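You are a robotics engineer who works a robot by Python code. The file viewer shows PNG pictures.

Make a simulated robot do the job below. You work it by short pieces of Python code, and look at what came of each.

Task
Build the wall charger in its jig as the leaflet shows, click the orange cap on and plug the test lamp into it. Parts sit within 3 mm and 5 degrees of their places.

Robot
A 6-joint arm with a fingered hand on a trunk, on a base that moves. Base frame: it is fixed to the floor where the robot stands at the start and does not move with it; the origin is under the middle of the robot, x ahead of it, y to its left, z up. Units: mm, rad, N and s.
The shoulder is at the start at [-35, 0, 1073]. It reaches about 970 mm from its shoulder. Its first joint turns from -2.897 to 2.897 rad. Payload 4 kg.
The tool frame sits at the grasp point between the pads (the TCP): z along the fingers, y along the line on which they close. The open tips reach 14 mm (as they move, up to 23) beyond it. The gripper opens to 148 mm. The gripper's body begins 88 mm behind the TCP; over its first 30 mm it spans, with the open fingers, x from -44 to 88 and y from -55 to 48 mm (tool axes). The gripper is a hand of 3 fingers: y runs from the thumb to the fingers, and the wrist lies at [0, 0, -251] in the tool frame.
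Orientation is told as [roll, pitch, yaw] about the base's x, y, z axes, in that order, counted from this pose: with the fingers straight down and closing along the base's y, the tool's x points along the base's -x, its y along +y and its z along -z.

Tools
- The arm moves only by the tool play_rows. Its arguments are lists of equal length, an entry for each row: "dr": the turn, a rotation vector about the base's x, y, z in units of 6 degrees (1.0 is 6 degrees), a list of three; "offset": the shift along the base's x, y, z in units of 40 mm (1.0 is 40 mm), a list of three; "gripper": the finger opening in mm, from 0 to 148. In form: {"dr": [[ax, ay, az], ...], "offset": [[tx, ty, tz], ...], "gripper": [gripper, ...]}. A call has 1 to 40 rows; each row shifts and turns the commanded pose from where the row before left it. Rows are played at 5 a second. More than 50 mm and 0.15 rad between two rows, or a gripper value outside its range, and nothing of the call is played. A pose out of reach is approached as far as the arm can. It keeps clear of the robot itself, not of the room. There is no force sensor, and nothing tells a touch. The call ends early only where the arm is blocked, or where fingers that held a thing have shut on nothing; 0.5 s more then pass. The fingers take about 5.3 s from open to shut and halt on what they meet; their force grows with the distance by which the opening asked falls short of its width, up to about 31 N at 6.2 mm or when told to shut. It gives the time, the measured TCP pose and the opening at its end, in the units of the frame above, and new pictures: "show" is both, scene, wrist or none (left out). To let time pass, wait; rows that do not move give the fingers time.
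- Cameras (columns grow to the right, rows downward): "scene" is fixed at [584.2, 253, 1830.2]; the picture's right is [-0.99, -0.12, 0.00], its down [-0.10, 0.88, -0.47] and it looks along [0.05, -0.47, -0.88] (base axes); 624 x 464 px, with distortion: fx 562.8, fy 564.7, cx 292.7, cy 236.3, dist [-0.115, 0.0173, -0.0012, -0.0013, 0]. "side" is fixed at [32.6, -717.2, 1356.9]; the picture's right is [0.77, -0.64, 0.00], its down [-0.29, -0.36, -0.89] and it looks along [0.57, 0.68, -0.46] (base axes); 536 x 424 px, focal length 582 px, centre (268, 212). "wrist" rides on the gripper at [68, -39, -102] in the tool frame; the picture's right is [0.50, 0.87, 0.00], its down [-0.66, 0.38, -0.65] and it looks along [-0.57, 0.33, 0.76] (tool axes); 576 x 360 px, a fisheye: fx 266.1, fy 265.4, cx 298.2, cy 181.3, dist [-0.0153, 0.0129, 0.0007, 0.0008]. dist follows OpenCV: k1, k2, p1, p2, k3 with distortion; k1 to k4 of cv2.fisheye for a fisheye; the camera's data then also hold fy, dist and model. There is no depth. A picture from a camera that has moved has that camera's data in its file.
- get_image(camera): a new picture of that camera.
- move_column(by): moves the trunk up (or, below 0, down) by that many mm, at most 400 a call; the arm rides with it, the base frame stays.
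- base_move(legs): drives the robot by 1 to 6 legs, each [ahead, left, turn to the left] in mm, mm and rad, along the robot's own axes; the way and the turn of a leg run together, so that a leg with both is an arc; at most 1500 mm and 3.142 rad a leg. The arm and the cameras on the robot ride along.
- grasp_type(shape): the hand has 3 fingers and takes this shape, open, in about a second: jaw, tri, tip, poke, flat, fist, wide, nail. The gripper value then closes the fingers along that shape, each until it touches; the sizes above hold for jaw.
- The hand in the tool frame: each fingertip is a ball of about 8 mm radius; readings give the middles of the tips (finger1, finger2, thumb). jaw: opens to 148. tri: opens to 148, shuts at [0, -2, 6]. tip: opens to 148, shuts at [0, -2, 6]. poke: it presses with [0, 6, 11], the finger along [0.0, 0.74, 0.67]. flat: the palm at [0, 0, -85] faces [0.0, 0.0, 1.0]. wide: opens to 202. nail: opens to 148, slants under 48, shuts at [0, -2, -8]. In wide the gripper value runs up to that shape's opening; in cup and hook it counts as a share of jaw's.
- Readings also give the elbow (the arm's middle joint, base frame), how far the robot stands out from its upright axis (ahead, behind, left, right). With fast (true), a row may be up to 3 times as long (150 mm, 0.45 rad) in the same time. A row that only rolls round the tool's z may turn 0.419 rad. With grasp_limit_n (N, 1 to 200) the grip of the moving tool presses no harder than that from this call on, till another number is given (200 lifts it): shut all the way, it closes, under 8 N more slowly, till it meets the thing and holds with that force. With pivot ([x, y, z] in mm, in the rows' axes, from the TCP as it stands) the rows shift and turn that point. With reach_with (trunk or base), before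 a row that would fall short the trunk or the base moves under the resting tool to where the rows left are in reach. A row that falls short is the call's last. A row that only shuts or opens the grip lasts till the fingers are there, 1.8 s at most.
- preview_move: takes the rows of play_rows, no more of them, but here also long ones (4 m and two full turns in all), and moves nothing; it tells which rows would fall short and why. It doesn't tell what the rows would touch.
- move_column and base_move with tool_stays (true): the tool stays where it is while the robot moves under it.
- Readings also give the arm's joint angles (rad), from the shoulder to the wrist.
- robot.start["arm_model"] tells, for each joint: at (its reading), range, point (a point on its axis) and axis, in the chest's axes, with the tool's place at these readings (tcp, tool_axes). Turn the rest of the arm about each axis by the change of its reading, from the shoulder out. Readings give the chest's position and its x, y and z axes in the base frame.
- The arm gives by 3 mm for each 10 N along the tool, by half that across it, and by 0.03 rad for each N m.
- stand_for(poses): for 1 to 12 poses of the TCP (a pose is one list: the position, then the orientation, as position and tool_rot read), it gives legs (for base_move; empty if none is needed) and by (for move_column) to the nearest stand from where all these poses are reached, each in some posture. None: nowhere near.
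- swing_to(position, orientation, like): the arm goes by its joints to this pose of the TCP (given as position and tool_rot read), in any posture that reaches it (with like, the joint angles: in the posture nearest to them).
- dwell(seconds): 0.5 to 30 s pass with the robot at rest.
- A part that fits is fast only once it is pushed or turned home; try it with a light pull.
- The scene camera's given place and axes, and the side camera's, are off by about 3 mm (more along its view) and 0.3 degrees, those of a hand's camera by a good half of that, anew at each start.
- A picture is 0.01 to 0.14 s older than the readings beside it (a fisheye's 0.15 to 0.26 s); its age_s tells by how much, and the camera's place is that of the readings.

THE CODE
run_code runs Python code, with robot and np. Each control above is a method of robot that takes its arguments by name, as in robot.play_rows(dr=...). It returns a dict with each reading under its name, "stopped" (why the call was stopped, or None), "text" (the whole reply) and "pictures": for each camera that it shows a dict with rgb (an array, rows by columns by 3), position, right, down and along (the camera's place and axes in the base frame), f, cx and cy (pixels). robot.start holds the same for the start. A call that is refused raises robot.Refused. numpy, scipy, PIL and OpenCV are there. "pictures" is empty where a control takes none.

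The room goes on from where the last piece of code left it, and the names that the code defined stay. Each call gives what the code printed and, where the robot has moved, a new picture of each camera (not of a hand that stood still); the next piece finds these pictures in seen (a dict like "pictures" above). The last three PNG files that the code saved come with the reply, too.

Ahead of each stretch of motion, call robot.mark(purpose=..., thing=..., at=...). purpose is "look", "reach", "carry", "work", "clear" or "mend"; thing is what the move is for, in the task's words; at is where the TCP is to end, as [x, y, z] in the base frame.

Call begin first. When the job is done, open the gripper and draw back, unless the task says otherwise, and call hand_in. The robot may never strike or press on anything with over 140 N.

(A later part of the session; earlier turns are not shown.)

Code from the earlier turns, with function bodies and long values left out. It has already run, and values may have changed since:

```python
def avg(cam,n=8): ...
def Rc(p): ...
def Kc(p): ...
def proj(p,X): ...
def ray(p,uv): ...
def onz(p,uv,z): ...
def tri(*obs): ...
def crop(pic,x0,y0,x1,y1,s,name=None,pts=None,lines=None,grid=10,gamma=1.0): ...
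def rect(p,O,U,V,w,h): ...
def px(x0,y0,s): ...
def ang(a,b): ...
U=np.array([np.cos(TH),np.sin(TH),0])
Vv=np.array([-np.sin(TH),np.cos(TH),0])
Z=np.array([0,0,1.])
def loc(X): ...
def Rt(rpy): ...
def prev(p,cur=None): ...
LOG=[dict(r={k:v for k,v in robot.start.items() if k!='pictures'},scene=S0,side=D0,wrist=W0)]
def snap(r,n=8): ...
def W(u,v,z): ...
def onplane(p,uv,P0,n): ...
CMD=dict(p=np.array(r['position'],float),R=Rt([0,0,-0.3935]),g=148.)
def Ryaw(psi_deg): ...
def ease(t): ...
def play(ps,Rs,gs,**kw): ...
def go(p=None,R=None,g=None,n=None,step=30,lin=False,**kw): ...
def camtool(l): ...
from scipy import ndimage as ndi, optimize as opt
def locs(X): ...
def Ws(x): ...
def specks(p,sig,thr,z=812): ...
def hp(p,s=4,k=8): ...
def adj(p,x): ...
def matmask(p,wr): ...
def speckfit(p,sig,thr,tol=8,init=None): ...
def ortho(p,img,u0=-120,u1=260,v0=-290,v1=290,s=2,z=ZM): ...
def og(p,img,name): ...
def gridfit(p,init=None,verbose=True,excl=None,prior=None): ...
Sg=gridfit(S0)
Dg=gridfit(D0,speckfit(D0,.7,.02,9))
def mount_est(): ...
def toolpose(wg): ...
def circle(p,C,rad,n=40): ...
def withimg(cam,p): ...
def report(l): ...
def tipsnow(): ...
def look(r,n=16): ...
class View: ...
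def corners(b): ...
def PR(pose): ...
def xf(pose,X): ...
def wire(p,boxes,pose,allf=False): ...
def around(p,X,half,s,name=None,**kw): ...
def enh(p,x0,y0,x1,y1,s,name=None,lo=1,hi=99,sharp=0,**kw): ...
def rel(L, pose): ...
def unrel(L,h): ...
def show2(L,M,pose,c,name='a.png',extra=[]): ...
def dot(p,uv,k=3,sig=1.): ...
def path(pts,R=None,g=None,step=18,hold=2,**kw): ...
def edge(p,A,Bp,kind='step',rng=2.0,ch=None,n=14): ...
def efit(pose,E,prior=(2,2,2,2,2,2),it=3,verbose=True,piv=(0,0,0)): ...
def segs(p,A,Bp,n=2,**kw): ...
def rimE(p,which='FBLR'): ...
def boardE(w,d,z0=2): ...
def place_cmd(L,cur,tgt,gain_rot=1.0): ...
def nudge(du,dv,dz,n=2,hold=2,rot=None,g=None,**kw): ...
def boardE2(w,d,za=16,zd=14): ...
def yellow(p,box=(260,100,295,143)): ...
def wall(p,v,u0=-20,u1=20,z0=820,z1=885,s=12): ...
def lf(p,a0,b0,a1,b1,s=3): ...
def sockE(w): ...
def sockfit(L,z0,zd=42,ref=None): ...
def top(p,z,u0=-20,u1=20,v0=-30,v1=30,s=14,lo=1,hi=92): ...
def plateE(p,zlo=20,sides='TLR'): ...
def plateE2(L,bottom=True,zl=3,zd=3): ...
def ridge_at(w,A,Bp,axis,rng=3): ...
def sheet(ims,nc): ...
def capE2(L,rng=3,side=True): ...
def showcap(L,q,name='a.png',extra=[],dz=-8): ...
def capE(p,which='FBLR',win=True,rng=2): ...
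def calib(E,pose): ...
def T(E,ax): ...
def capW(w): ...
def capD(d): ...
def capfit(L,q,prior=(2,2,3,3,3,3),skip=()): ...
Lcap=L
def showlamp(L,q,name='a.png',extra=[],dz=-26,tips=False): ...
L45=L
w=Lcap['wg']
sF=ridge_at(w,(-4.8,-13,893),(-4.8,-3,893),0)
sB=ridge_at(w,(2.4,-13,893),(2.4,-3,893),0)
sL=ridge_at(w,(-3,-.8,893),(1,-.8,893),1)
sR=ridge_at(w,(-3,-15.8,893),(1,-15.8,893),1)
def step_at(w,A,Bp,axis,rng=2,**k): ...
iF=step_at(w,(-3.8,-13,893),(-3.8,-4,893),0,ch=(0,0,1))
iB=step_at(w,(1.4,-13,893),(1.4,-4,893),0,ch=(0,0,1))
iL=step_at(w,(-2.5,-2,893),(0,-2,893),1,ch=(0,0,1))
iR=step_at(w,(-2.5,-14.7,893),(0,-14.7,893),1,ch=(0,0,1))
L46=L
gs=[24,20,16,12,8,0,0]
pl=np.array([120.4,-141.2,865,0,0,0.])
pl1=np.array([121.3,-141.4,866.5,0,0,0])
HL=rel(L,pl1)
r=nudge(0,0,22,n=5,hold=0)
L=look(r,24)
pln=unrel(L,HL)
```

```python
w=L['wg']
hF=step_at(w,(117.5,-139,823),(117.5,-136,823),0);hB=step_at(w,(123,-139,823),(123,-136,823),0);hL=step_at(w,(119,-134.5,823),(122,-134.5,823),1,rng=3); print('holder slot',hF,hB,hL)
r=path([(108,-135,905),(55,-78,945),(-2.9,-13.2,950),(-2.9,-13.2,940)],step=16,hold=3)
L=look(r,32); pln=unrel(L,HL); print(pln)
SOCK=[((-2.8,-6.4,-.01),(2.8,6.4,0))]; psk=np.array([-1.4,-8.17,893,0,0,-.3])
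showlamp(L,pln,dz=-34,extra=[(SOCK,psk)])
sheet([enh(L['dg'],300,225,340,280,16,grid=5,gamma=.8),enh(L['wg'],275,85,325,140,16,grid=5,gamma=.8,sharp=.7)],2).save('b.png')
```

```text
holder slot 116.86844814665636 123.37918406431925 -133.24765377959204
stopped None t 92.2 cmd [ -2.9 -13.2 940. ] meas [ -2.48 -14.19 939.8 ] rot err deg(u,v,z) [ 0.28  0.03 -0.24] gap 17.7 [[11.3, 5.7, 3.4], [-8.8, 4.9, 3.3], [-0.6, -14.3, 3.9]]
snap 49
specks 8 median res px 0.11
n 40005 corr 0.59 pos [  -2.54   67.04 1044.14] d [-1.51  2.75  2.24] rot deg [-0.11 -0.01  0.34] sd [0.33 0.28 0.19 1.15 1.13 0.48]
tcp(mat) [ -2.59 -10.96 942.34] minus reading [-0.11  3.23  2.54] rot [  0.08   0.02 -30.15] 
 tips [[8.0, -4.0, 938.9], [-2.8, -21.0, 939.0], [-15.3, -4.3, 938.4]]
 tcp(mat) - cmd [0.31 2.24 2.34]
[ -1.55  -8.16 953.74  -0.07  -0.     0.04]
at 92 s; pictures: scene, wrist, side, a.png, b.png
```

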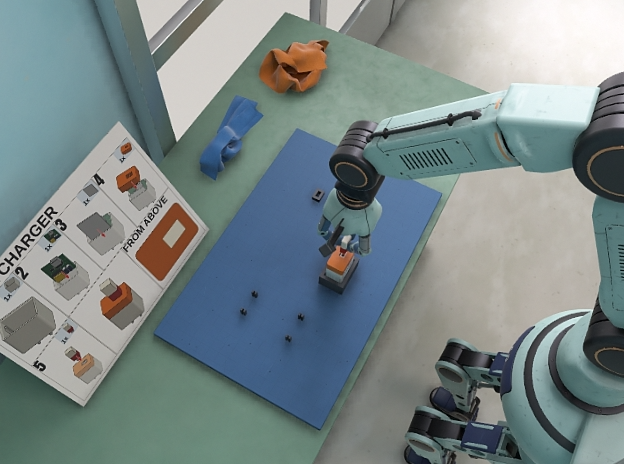

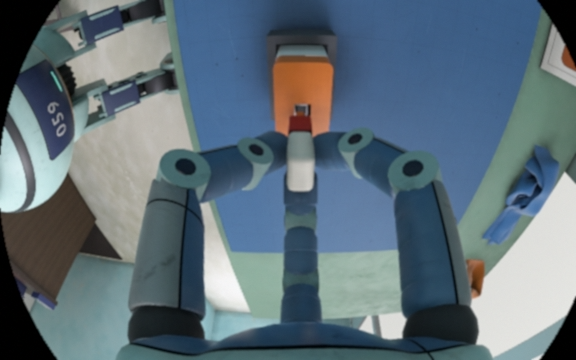

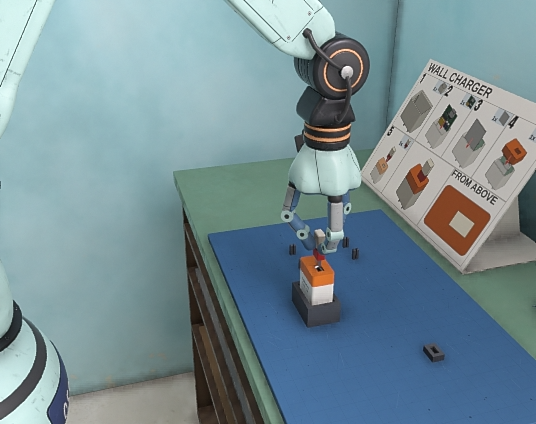

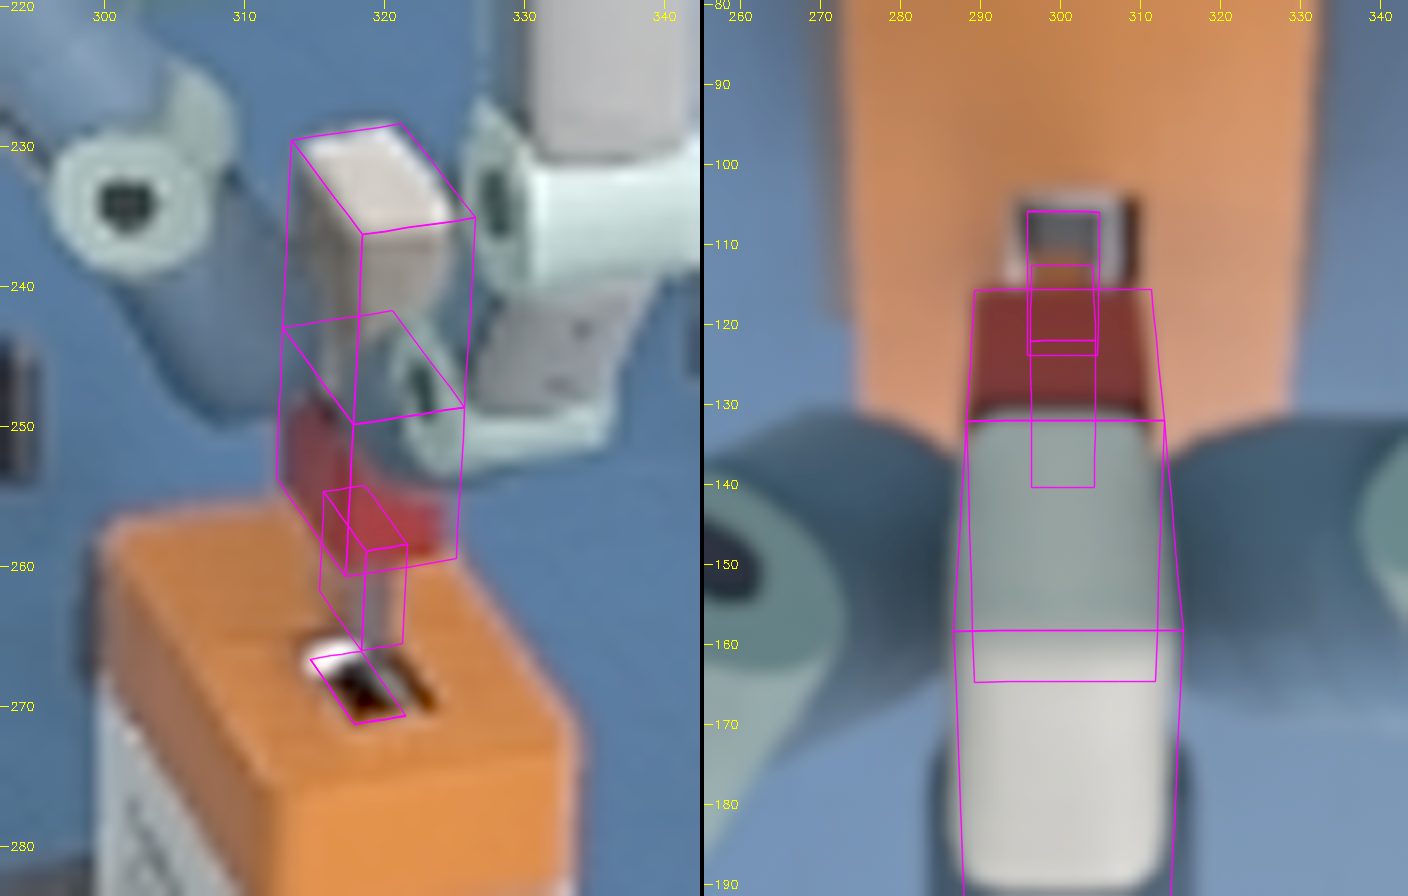

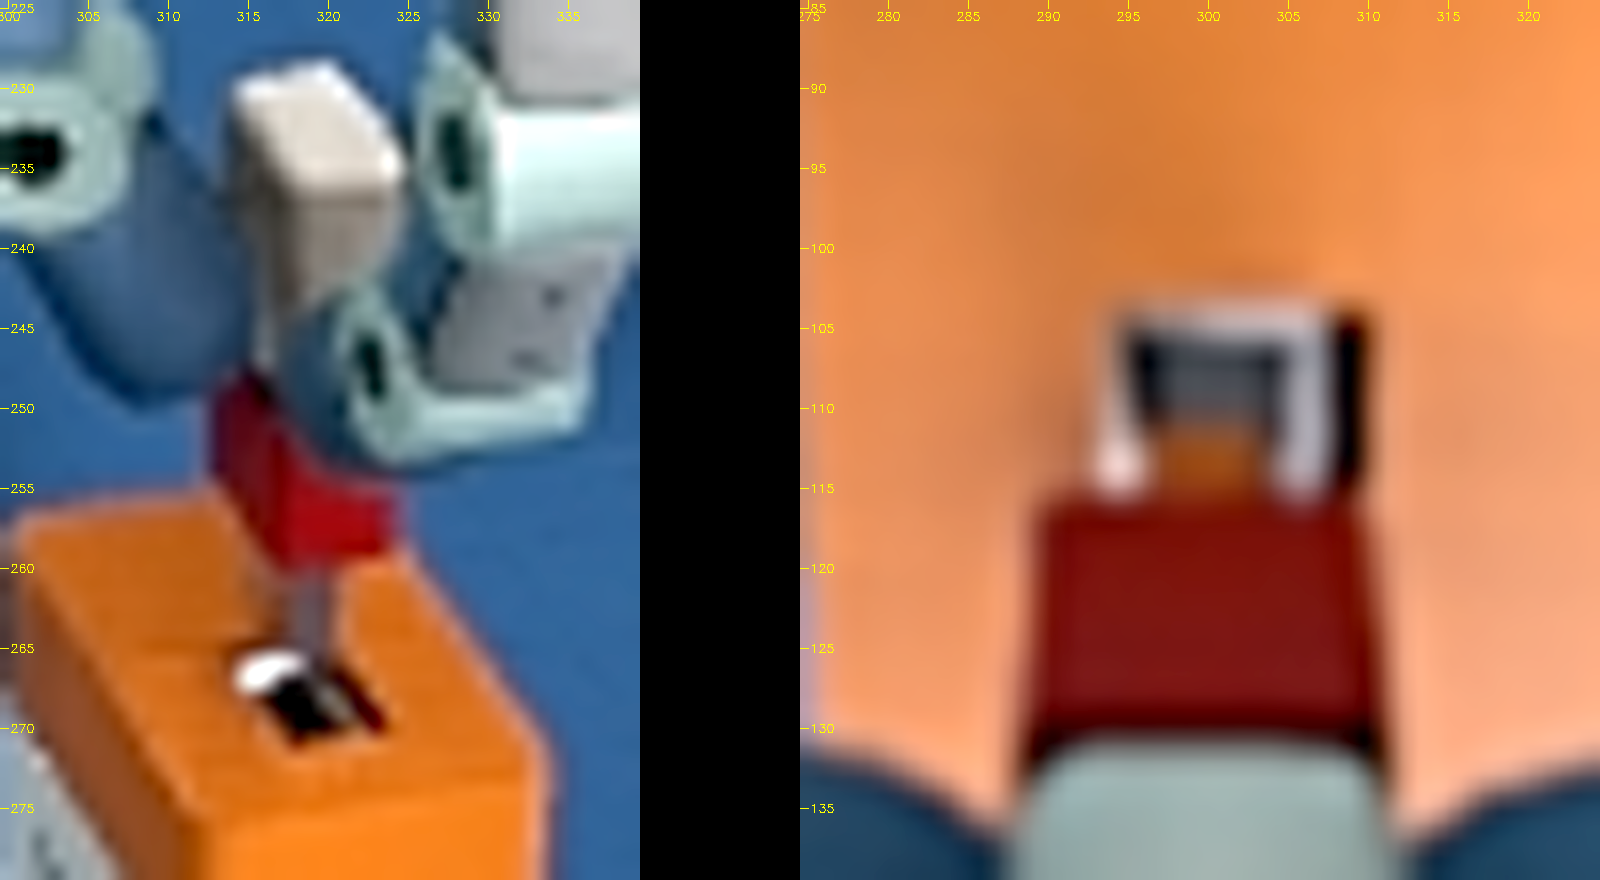

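```python
# reference pose from the red/white ring, seen from all sides
def ringE(u0,v0,z,a,b):
    k=dict(rng=1.6,ch=(0,1,0))
    E=[(L46['wg'],(u0-3,v0+b,z),(u0+3,v0+b,z)),(L45['wg'],(u0-3,v0+b,z),(u0+3,v0+b,z)),(LOG[35]['wg'],(u0-3,v0+b,z),(u0+3,v0+b,z)),(LOG[35]['wg'],(u0-a,v0-6,z),(u0-a,v0+6,z)),(LOG[36]['wg'],(u0-a,v0-6,z),(u0-a,v0+6,z)),
       (Dg,(u0-3,v0-b,z),(u0+3,v0-b,z)),(L45['dg'],(u0-3,v0-b,z),(u0+3,v0-b,z)),(Dg,(u0-a,v0-6,z),(u0-a,v0+6,z)),(Sg,(u0-3,v0+b,z),(u0+3,v0+b,z)),(LOG[30]['wg'],(u0-3,v0+b,z),(u0+3,v0+b,z)),(LOG[30]['wg'],(u0-a,v0-6,z),(u0-a,v0+6,z)),
       (L46['wg'],(u0-a,v0-5,z+19),(u0-a,v0+6,z+19)),(L46['wg'],(u0+a,v0-5,z+19),(u0+a,v0+6,z+19))]
    return [(p,np.array(A),np.array(Bq),k) for p,A,Bq in E]
def pfit(fn,x0,pri):
    x=np.array(x0,float);x0=x.copy()
    for it in range(3):
        M=[edge(p,A,Bq,**k) for p,A,Bq,k in fn(*x)]
        f=lambda y:np.r_[[0 if m is None else (proj(p,Ws(np.linspace(A,Bq,14))).mean(0)-m[0])@m[1]/.22 for (p,A,Bq,k),m in zip(fn(*y),M)],(y-x0)/np.array(pri)]
        s=opt.least_squares(f,x,loss='soft_l1');x=s.x
    print(x,'sd',np.sqrt(np.diag(np.linalg.inv(s.jac.T@s.jac))),np.round(s.fun[:len(M)],1),sum(m is None for m in M)); return x
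rg=pfit(ringE,[120.4,-141.2,843.5,5.7,9.7],[3]*5)
plref=np.array([rg[0],rg[1],865,0,0,0.])
def lampW(w):
    k=dict(rng=2.5,ch=(1,0,0));g=dict(rng=2.5,ch=(0,1,0))
    return T(segs(w,(-5.8,-7,-2),(-5.8,7,-2),2,**k)+segs(w,(5.8,-7,-2),(5.8,7,-2),2,**k)+segs(w,(-5.8,8,-38),(-5.8,8,-27),1,**g)+segs(w,(5.8,8,-38),(5.8,8,-27),1,**g),0)+T(segs(w,(-3,10,-21.5),(3,10,-21.5),1,**g)+segs(w,(-3,10,-40),(3,10,-40),1,**g)+segs(w,(-3,-9.3,0),(3,-9.3,0),1,**k),1)
def lampD(d):
    k=dict(rng=1.6,ch=(1,0,0));g=dict(rng=1.6,ch=(1,-1,0))
    return T(segs(d,(-3,9.5,0),(3,9.5,0),1,**k)+segs(d,(-3,-10,-40),(3,-10,-40),1,**g),1)+T(segs(d,(5.5,-6,0),(5.5,6,0),1,**k),0)
LW=calib(lampW(L46['wg']),plref);LD=calib(lampD(Dg),plref)
print([round(float(a[ax]),2) for a,b,k,ax in LW],[round(float(a[ax]),2) for a,b,k,ax in LD])
def lampfit(L,q,skip=(),prior=(1,1,1,2,2,1.5)):
    E=[(L['wg'],a,b,k) for a,b,k,ax in LW]+[(L['dg'],a,b,dict(k,ch=(0,1,0)) if i==1 else k) for i,(a,b,k,ax) in enumerate(LD)]
    x=efit(q,[e for i,e in enumerate(E) if i not in skip],prior=prior,it=4,piv=(0,0,-15)); print(' plug tip',xf(x,(0,0,-52))); return x
_=lampfit(LOG[47],pl1,skip=(10,))
pl2=lampfit(L,pln)
w=L['wg']
print('plug tip edge v',[step_at(w,(-3,-1.5,z),(0,-1.5,z),1,ch=(1,0,-1)) for z in (901,902,903)])
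print('plug sides',step_at(w,(-4,-2.8,902),(-4,-3.8,902),0,ch=(1,0,-1)),step_at(w,(.7,-2.8,902),(.7,-3.8,902),0,ch=(1,0,-1)))
print('socket now',step_at(w,(-4.2,-3,893),(-4.2,-4.5,893),0,ch=(0,1,0)),step_at(w,(1.4,-3,893),(1.4,-4.5,893),0,ch=(0,1,0),rng=1.5),step_at(w,(-2.7,-1.8,893),(0,-1.8,893),1,ch=(0,1,0)))
showlamp(L,pl2,dz=-34,extra=[(SOCK,psk)])
```

```text
[ 120.64 -140.42  843.14    5.46    9.4 ] sd [2.13 0.15 0.15 2.13 0.19] [ 0.9 -0.  -1.4 -0.3 -0.3  0.   0.   0.9  0.4  0.   5.1 -0.1  0. ] 1
[-5.57, -5.36, 6.44, 6.6, -5.32, 5.91, 9.72, 8.95, -9.8] [9.5, -9.46, 5.33]
pose [ 120.74 -140.47  866.36   -0.37   -0.07    0.17] sd [0.08 0.24 0.22 0.45 0.4  0.96] n 11 / 11
 res [1.2, 0.1, -0.8, 0.1, -1.3, 1.1, 0.2, -0.2, 0.2, -0.7, -1.1]
 plug tip [[ 120.8  -140.81  814.37]]
pose [ -2.36  -7.48 953.33   0.54  -0.27  -0.32] sd [0.1  0.22 0.16 0.46 0.56 1.08] n 12 / 12
 res [1.2, -1.2, -0.4, 1.2, -1.7, 1.5, 0.0, 0.1, 0.0, -0.0, -0.6, -1.7]
 plug tip [[ -2.11  -6.98 901.34]]
plug tip edge v [np.float64(-1.5670675873800188), np.float64(-1.1037768621243573), np.float64(-0.645742508279963)]
plug sides -3.763875295699393 0.4047405119901553
socket now -4.634123781421659 1.3999918570536865 -1.5935923225262694
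at 92 s; pictures: a.png
```

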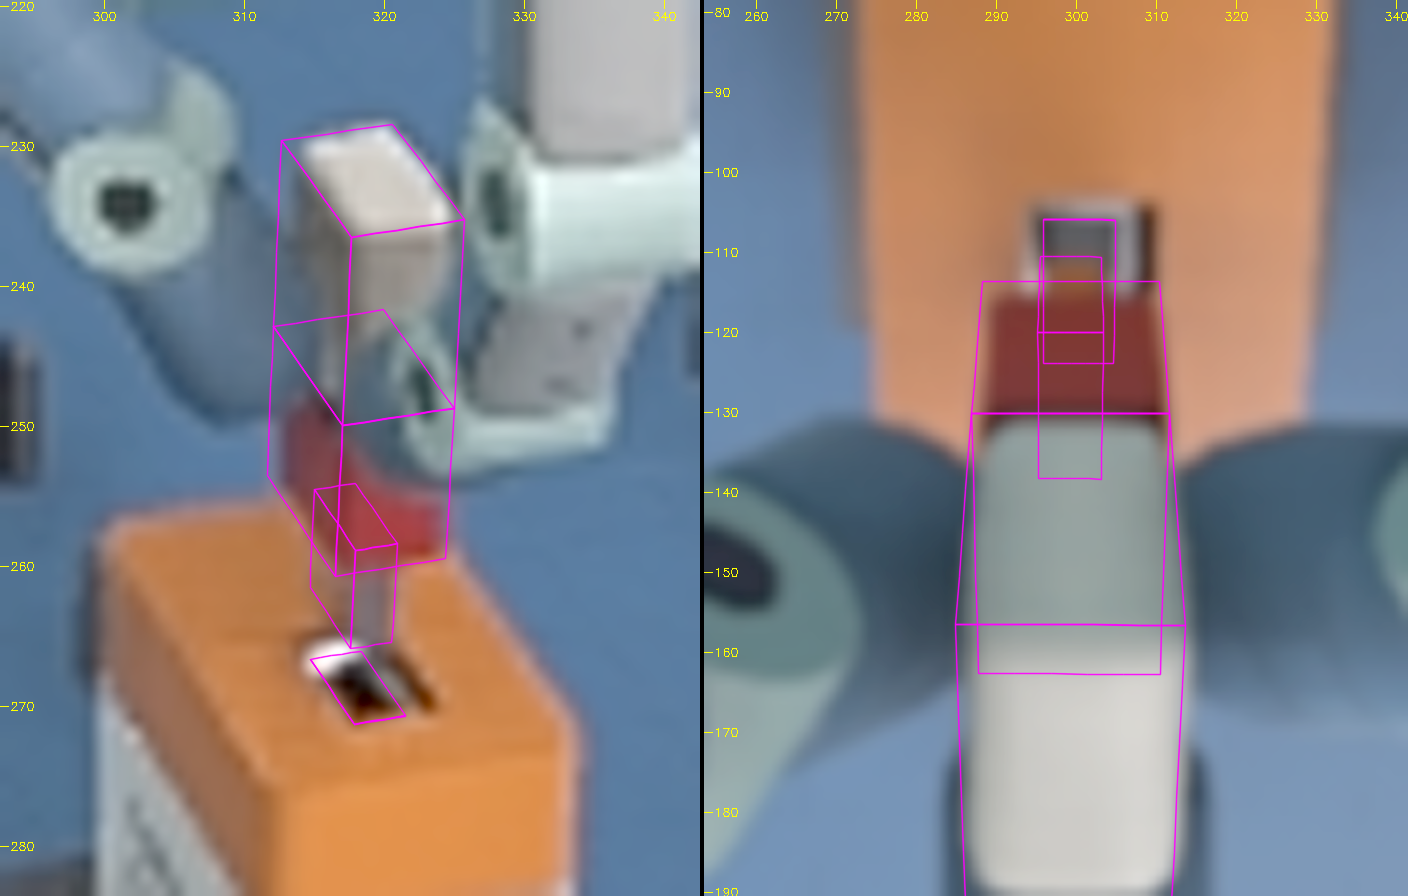

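```python
pl3=pl2+[.43,-.15,0,0,0,0]; HL=rel(L,pl3); HL0=rel(L,pl2)
r=nudge(.1,-.7,-7,n=4)
L=look(r,32); pln=unrel(L,HL); print('tip',xf(pln,(0,0,-52)))
_=lampfit(L,unrel(L,HL0))
showlamp(L,pln,dz=-34,extra=[(SOCK,psk)])
```

```text
stopped None t 93.8 cmd [ -2.8 -13.9 933. ] meas [ -2.53 -16.16 932.5 ] rot err deg(u,v,z) [ 0.28  0.03 -0.24] gap 17.5 [[11.3, 5.7, 3.4], [-8.8, 4.9, 3.3], [-0.6, -14.3, 3.9]]
snap 50
specks 10 median res px 0.17
n 41568 corr 0.60 pos [  -1.57   65.85 1036.86] d [0.12 3.35 3.26] rot deg [-0.2   0.09  0.3 ] sd [0.3  0.25 0.17 1.07 1.05 0.45]
tcp(mat) [ -1.61 -12.19 935.08] minus reading [0.91 3.97 2.58] rot [  0.06  -0.   -30.16] 
 tips [[9.0, -5.3, 931.7], [-1.8, -22.3, 931.8], [-14.3, -5.5, 931.2]]
 tcp(mat) - cmd [1.19 1.71 2.08]
tip [[ -0.69  -8.38 894.08]]
pose [ -1.79  -8.94 945.53   0.52  -0.71   0.31] sd [0.09 0.26 0.19 0.5  0.52 1.21] n 12 / 12
 res [1.3, 0.4, -2.0, 0.0, -1.6, 1.6, 0.9, -0.1, -0.5, -0.4, -1.0, -1.1]
 plug tip [[ -1.15  -8.47 893.54]]
at 94 s; pictures: scene, wrist, side, a.png
```

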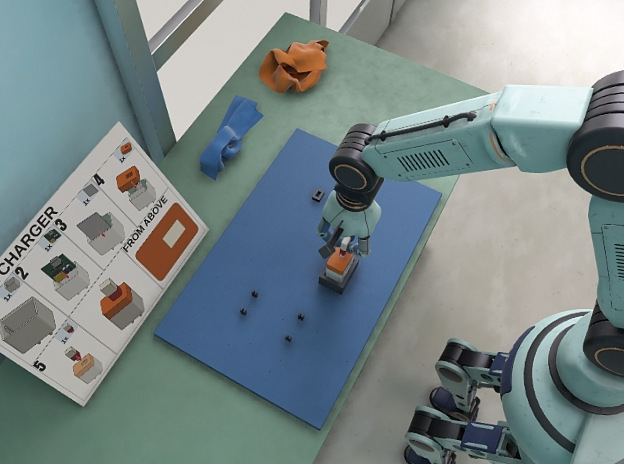

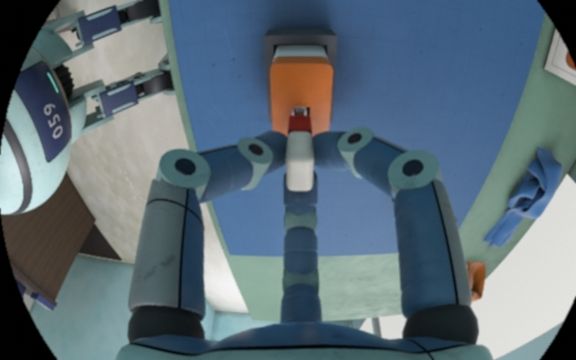

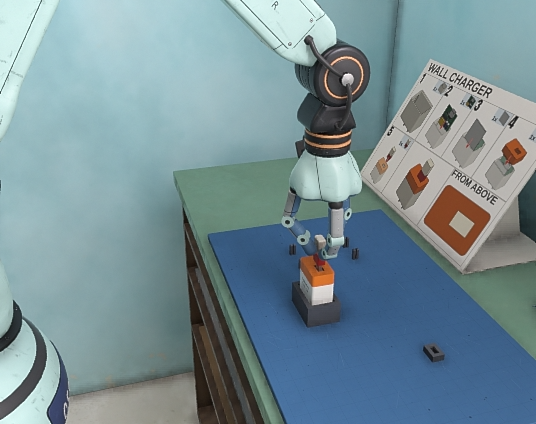

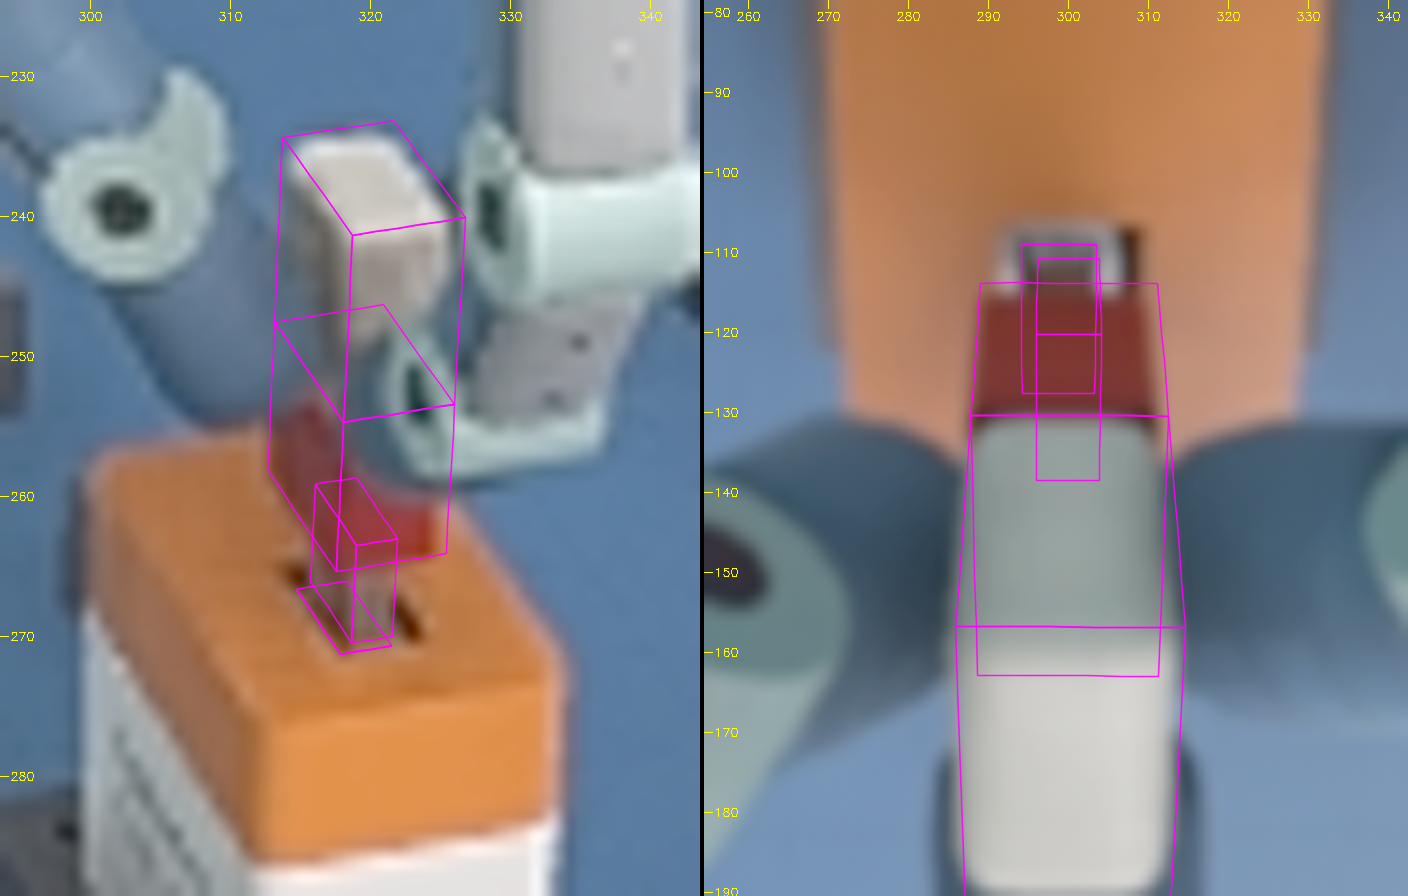

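```python
p0=CMD['p'].copy(); d=-.55*U+.2*Vv
zs=[.2,.5,1.5,3,4.5,4.5,4.5]
r=play([p0+d-z*Z for z in zs],[CMD['R']]*len(zs),[0]*len(zs))
L=look(r,32); pln=unrel(L,HL); print('tip',xf(pln,(0,0,-52)))
_=lampfit(L,unrel(L,HL0))
showlamp(L,pln,dz=-34,extra=[(SOCK,psk)])
```

```text
stopped None t 95.3 cmd [ -3.35 -13.7  928.5 ] meas [ -4.43 -13.92 928.2 ] rot err deg(u,v,z) [ 0.28  0.03 -0.24] gap 18.0 [[11.3, 5.4, 3.3], [-8.8, 4.9, 3.3], [-0.2, -12.4, 4.4]]
snap 51
specks 9 median res px 0.19
n 42500 corr 0.58 pos [  -3.07   67.37 1032.96] d [-0.28  4.57  2.26] rot deg [-0.09 -0.01  0.19] sd [0.3  0.25 0.18 1.11 1.08 0.47]
tcp(mat) [ -3.03 -10.63 931.15] minus reading [1.4  3.3  2.95] rot [  0.09  -0.03 -30.15] 
 tips [[7.3, -3.6, 927.9], [-3.2, -20.7, 927.8], [-13.9, -4.6, 926.7]]
 tcp(mat) - cmd [0.32 3.07 2.65]
tip [[ -2.09  -6.79 890.15]]
pose [ -3.7   -5.94 943.01  -2.91  -2.22   0.59] sd [0.08 0.24 0.18 0.48 0.55 0.99] n 12 / 12
 res [0.5, 0.6, -1.1, 0.2, -1.6, 2.0, 0.4, -0.4, -0.0, -1.0, 0.1, -2.2]
 plug tip [[ -1.68  -8.57 891.12]]
at 95 s; pictures: scene, wrist, side, a.png
```

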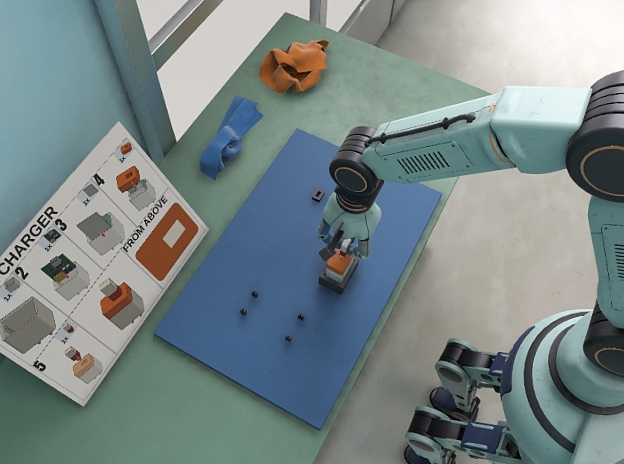

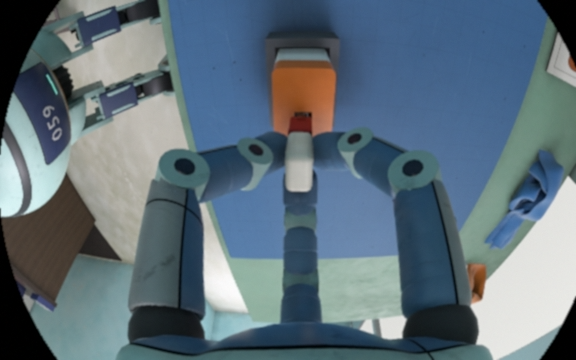

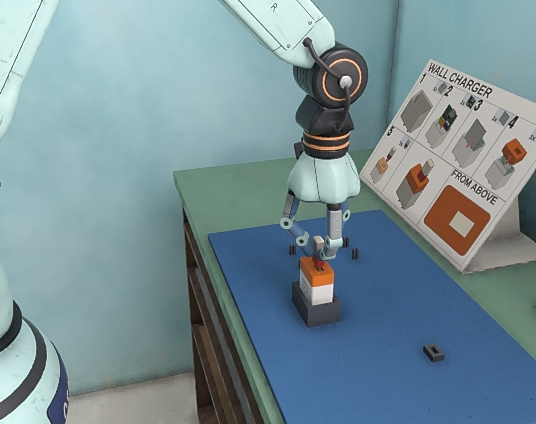

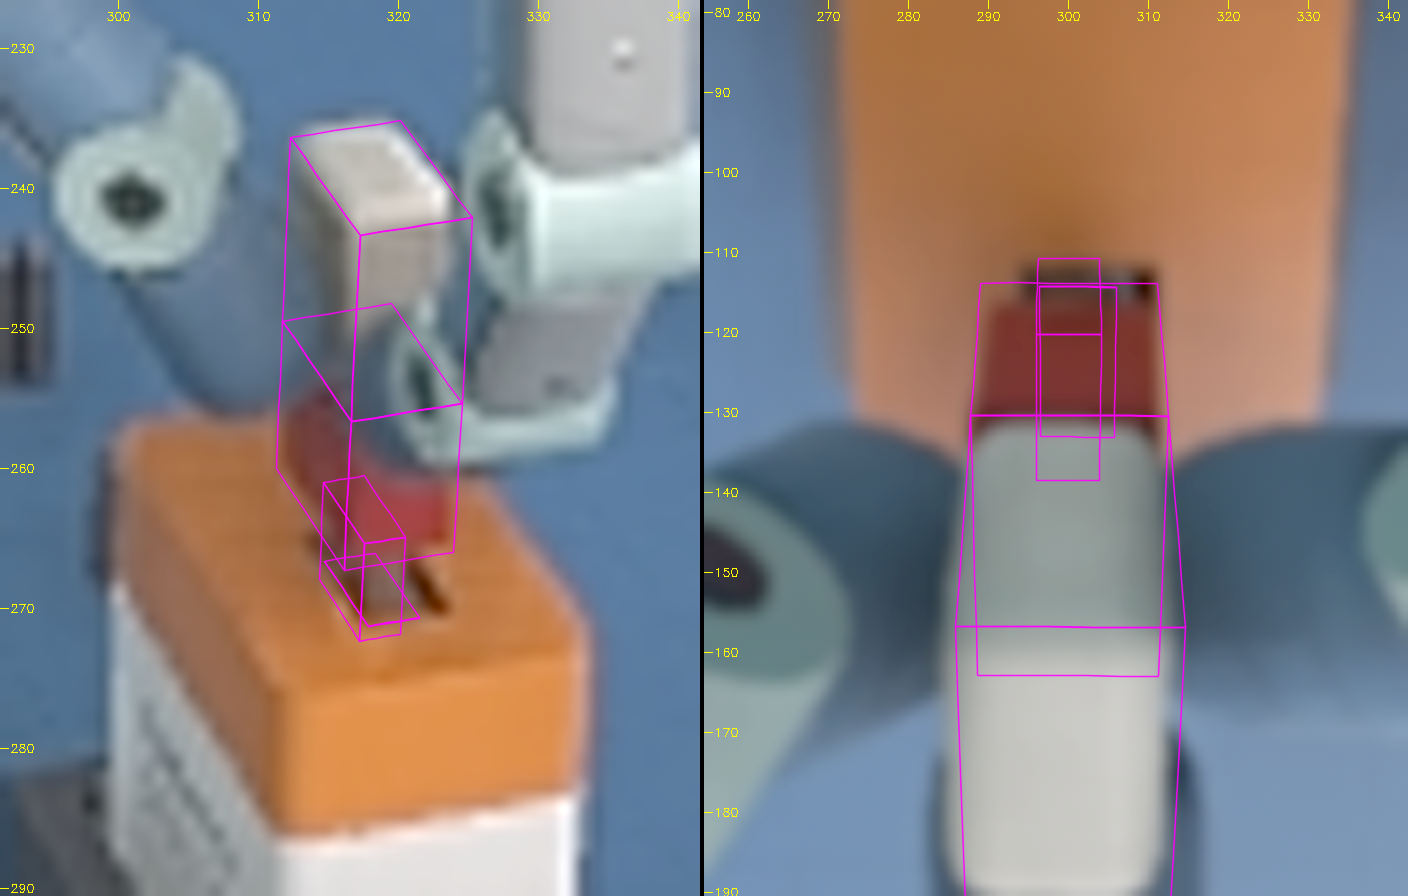

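```python
pl4=_.copy(); HL4=rel(L,pl4)
robot.mark(purpose='work',thing='test lamp',at=W(-2.7,-14.6,916).tolist())
r=nudge(.7,-.95,0,n=2,hold=2)
L=look(r,32)
pl5=lampfit(L,unrel(L,HL4))
showlamp(L,pl5+[.43,-.15,0,0,0,0],dz=-34,extra=[(SOCK,psk)])
```

```text
stopped None t 96.2 cmd [ -2.65 -14.65 928.5 ] meas [ -4.51 -13.74 929.7 ] rot err deg(u,v,z) [ 0.28  0.03 -0.24] gap 17.7 [[11.3, 5.4, 3.3], [-8.8, 4.9, 3.3], [-0.2, -12.4, 4.4]]
snap 52
specks 10 median res px 0.11
n 42285 corr 0.60 pos [  -2.73   66.76 1032.93] d [-1.37  4.01  2.33] rot deg [-0.07 -0.01  0.28] sd [0.28 0.24 0.17 1.03 1.01 0.44]
tcp(mat) [ -2.78 -11.19 931.08] minus reading [1.73 2.55 1.38] rot [  0.12   0.   -30.18] 
 tips [[7.6, -4.1, 927.8], [-3.0, -21.3, 927.8], [-13.6, -5.1, 926.7]]
 tcp(mat) - cmd [-0.13  3.46  2.58]
pose [ -3.23  -6.83 942.95  -1.18  -1.92   0.84] sd [0.07 0.22 0.16 0.46 0.54 0.82] n 12 / 12
 res [0.4, 0.3, -0.4, -0.0, -1.9, 1.7, -0.3, 0.1, 0.2, -0.1, -0.6, -1.1]
 plug tip [[ -1.49  -7.89 890.99]]
at 96 s; pictures: scene, wrist, side, a.png
```

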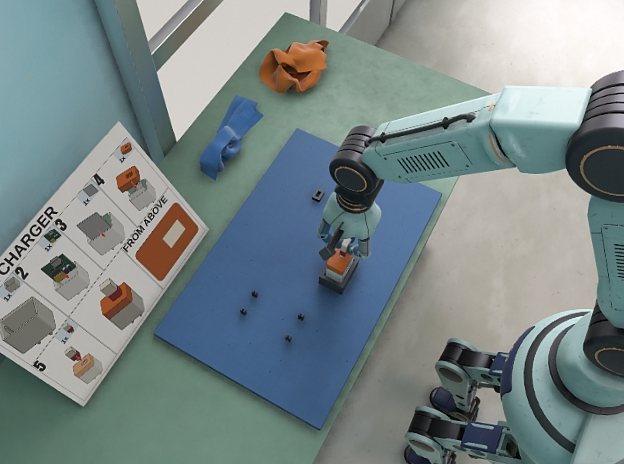

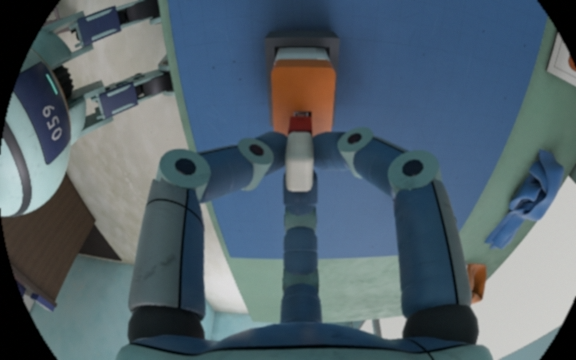

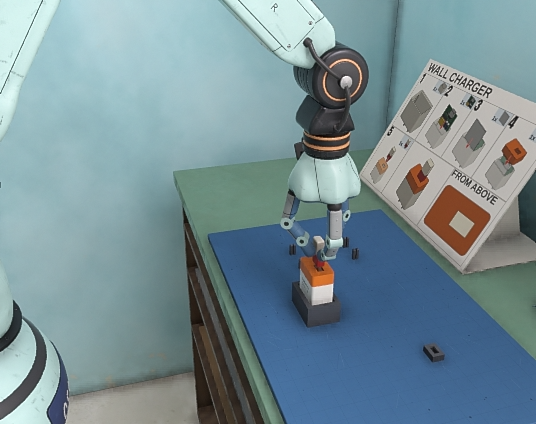

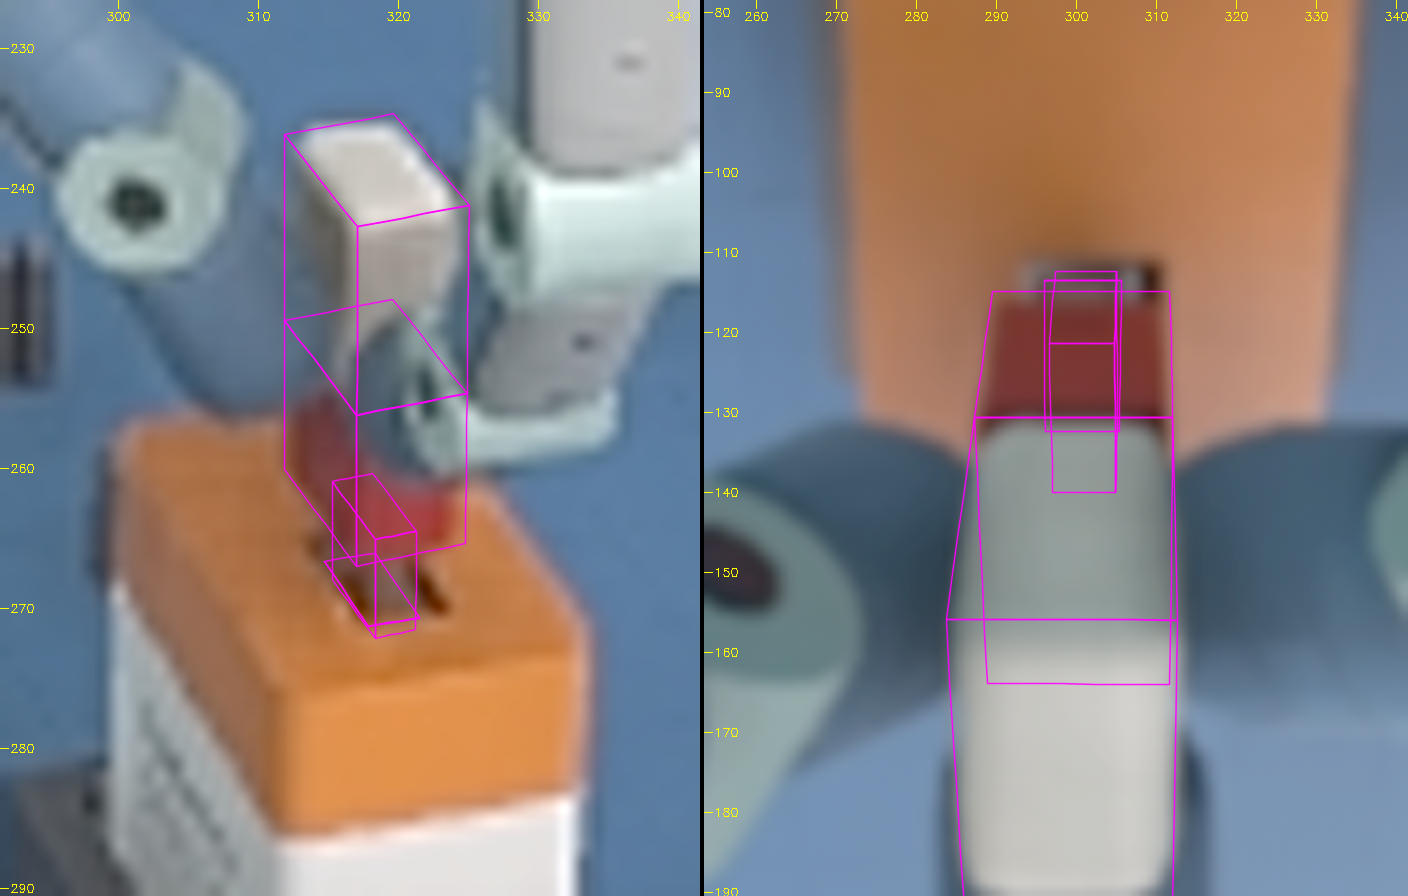

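```python
HL4=rel(L,pl5)
p0=CMD['p'].copy(); d=.8*U-.6*Vv
zs=[0,.5,1.3,2.2,3,3,3]
r=play([p0+d-z*Z for z in zs],[CMD['R']]*len(zs),[0]*len(zs))
L=look(r,32)
pl6=lampfit(L,unrel(L,HL4))
showlamp(L,pl6+[.43,-.15,0,0,0,0],dz=-34,extra=[(SOCK,psk)])
```

```text
stopped None t 97.7 cmd [ -1.85 -15.25 925.5 ] meas [ -4.13 -15.42 925.7 ] rot err deg(u,v,z) [ 0.28  0.03 -0.24] gap 18.3 [[11.3, 5.4, 3.3], [-8.8, 4.9, 3.3], [-0.2, -12.4, 4.4]]
snap 53
specks 9 median res px 0.20
n 42966 corr 0.60 pos [  -2.     65.83 1030.87] d [-0.19  3.06  2.57] rot deg [-0.04 -0.05  0.19] sd [0.28 0.24 0.16 1.03 1.01 0.44]
tcp(mat) [ -2.1  -12.07 928.98] minus reading [2.04 3.35 3.28] rot [  0.13   0.05 -30.17] 
 tips [[8.2, -5.0, 925.7], [-2.3, -22.1, 925.7], [-12.9, -6.0, 924.6]]
 tcp(mat) - cmd [-0.25  3.18  3.48]
pose [ -2.14  -8.48 941.37   2.25  -1.05   1.08] sd [0.09 0.44 0.38 0.64 0.37 1.06] n 12 / 12
 res [1.2, -0.5, -1.2, 0.7, -0.9, 0.8, -1.1, 0.1, 0.9, -2.6, 2.9, -0.6]
 plug tip [[ -1.21  -6.43 889.42]]
at 98 s; pictures: scene, wrist, side, a.png
```

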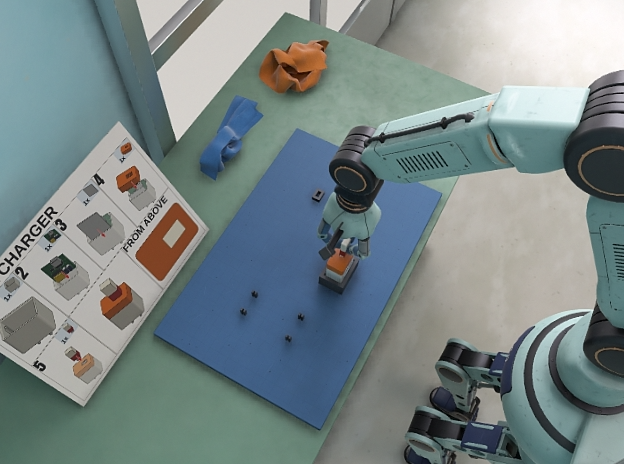

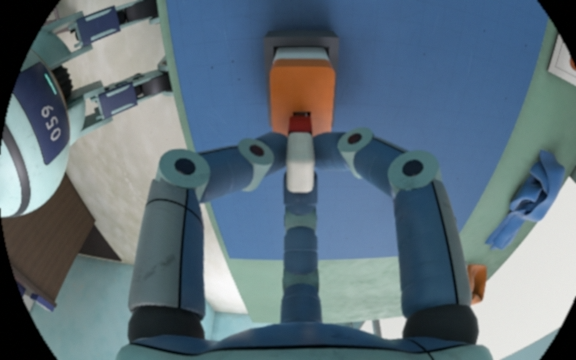

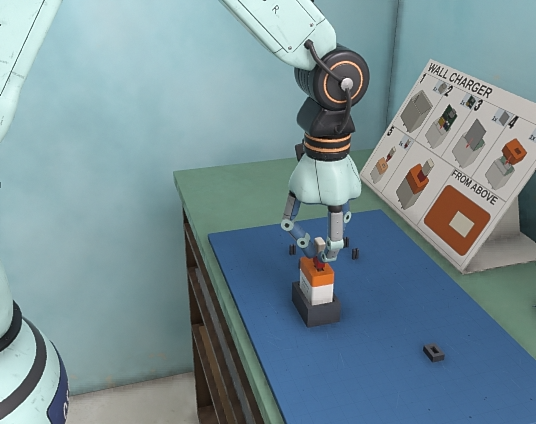

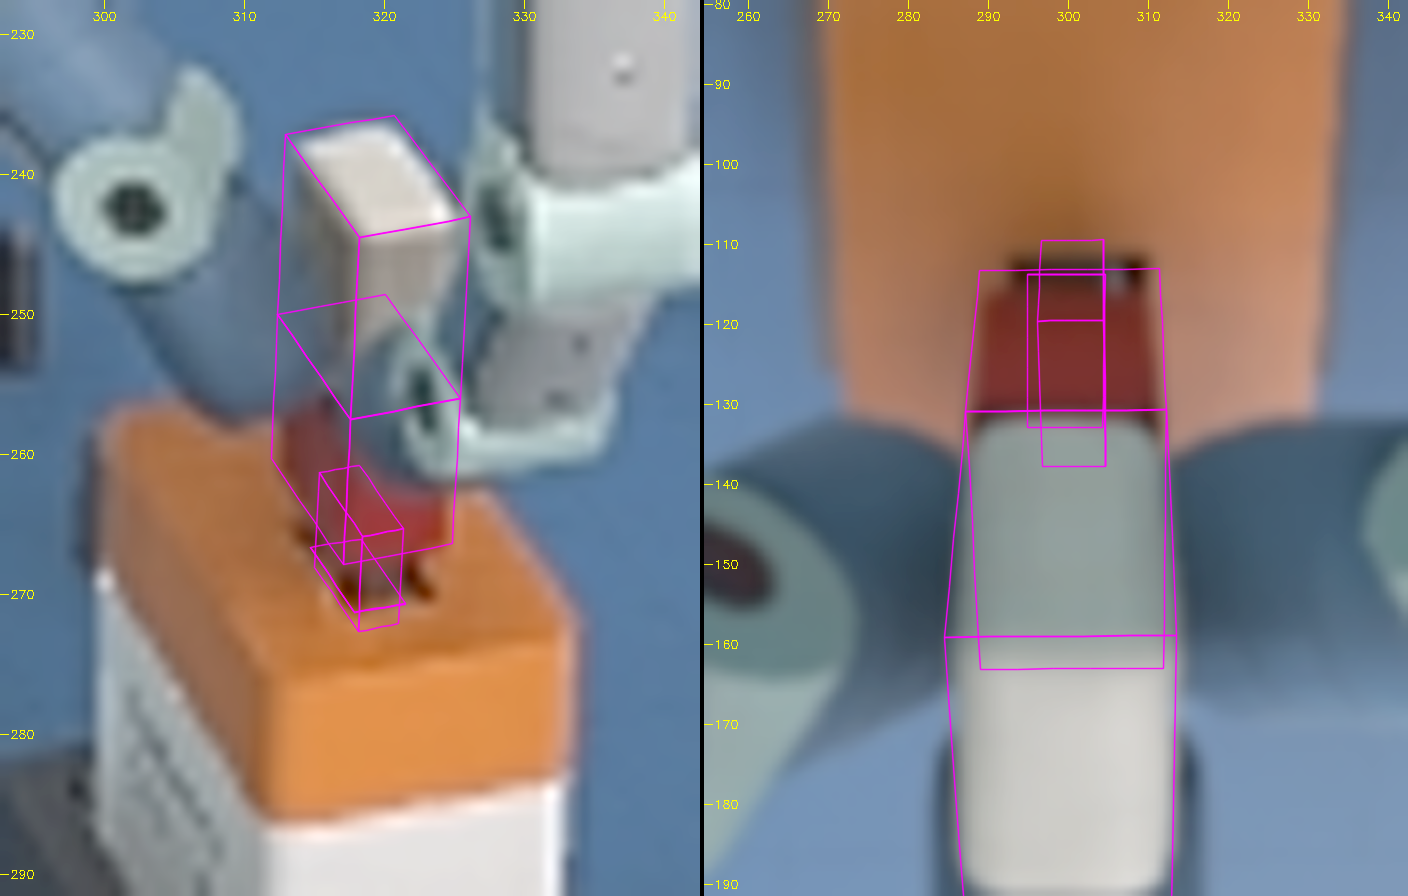

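```python
HL4=rel(L,np.array([-2.14,-8.3,941.3,.6,-1,.5]))
r=nudge(.1,0,-6,n=5,hold=2)
L=look(r,32)
pl7=lampfit(L,unrel(L,HL4),skip=(7,),prior=(1,1,2,1,1,1))
showlamp(L,pl7+[.43,-.15,0,0,0,0],dz=-34,extra=[(SOCK,psk)])
```

```text
stopped None t 99.6 cmd [ -1.75 -15.25 919.5 ] meas [ -2.46 -13.97 921.2 ] rot err deg(u,v,z) [ 0.28  0.03 -0.24] gap 18.6 [[11.3, 5.4, 3.3], [-8.8, 4.9, 3.3], [-0.2, -12.4, 4.4]]
snap 54
specks 10 median res px 0.21
n 44561 corr 0.60 pos [  -1.68   65.96 1025.26] d [-0.17  4.14  2.26] rot deg [-0.15  0.01  0.19] sd [0.26 0.22 0.15 0.98 0.95 0.43]
tcp(mat) [ -1.64 -11.9  923.34] minus reading [0.83 2.07 2.14] rot [  0.17  -0.02 -30.16] 
 tips [[8.7, -4.8, 920.1], [-1.8, -22.0, 920.0], [-12.5, -5.8, 918.9]]
 tcp(mat) - cmd [0.11 3.35 3.84]
pose [ -1.56  -8.35 935.53   0.29  -0.63   0.53] sd [0.09 0.3  0.19 0.95 0.44 0.84] n 11 / 11
 res [2.1, -0.4, -1.1, 0.5, -1.9, 1.2, -0.2, 0.3, 0.2, -1.4, -1.5]
 plug tip [[ -0.99  -8.08 883.53]]
at 100 s; pictures: scene, wrist, side, a.png
```

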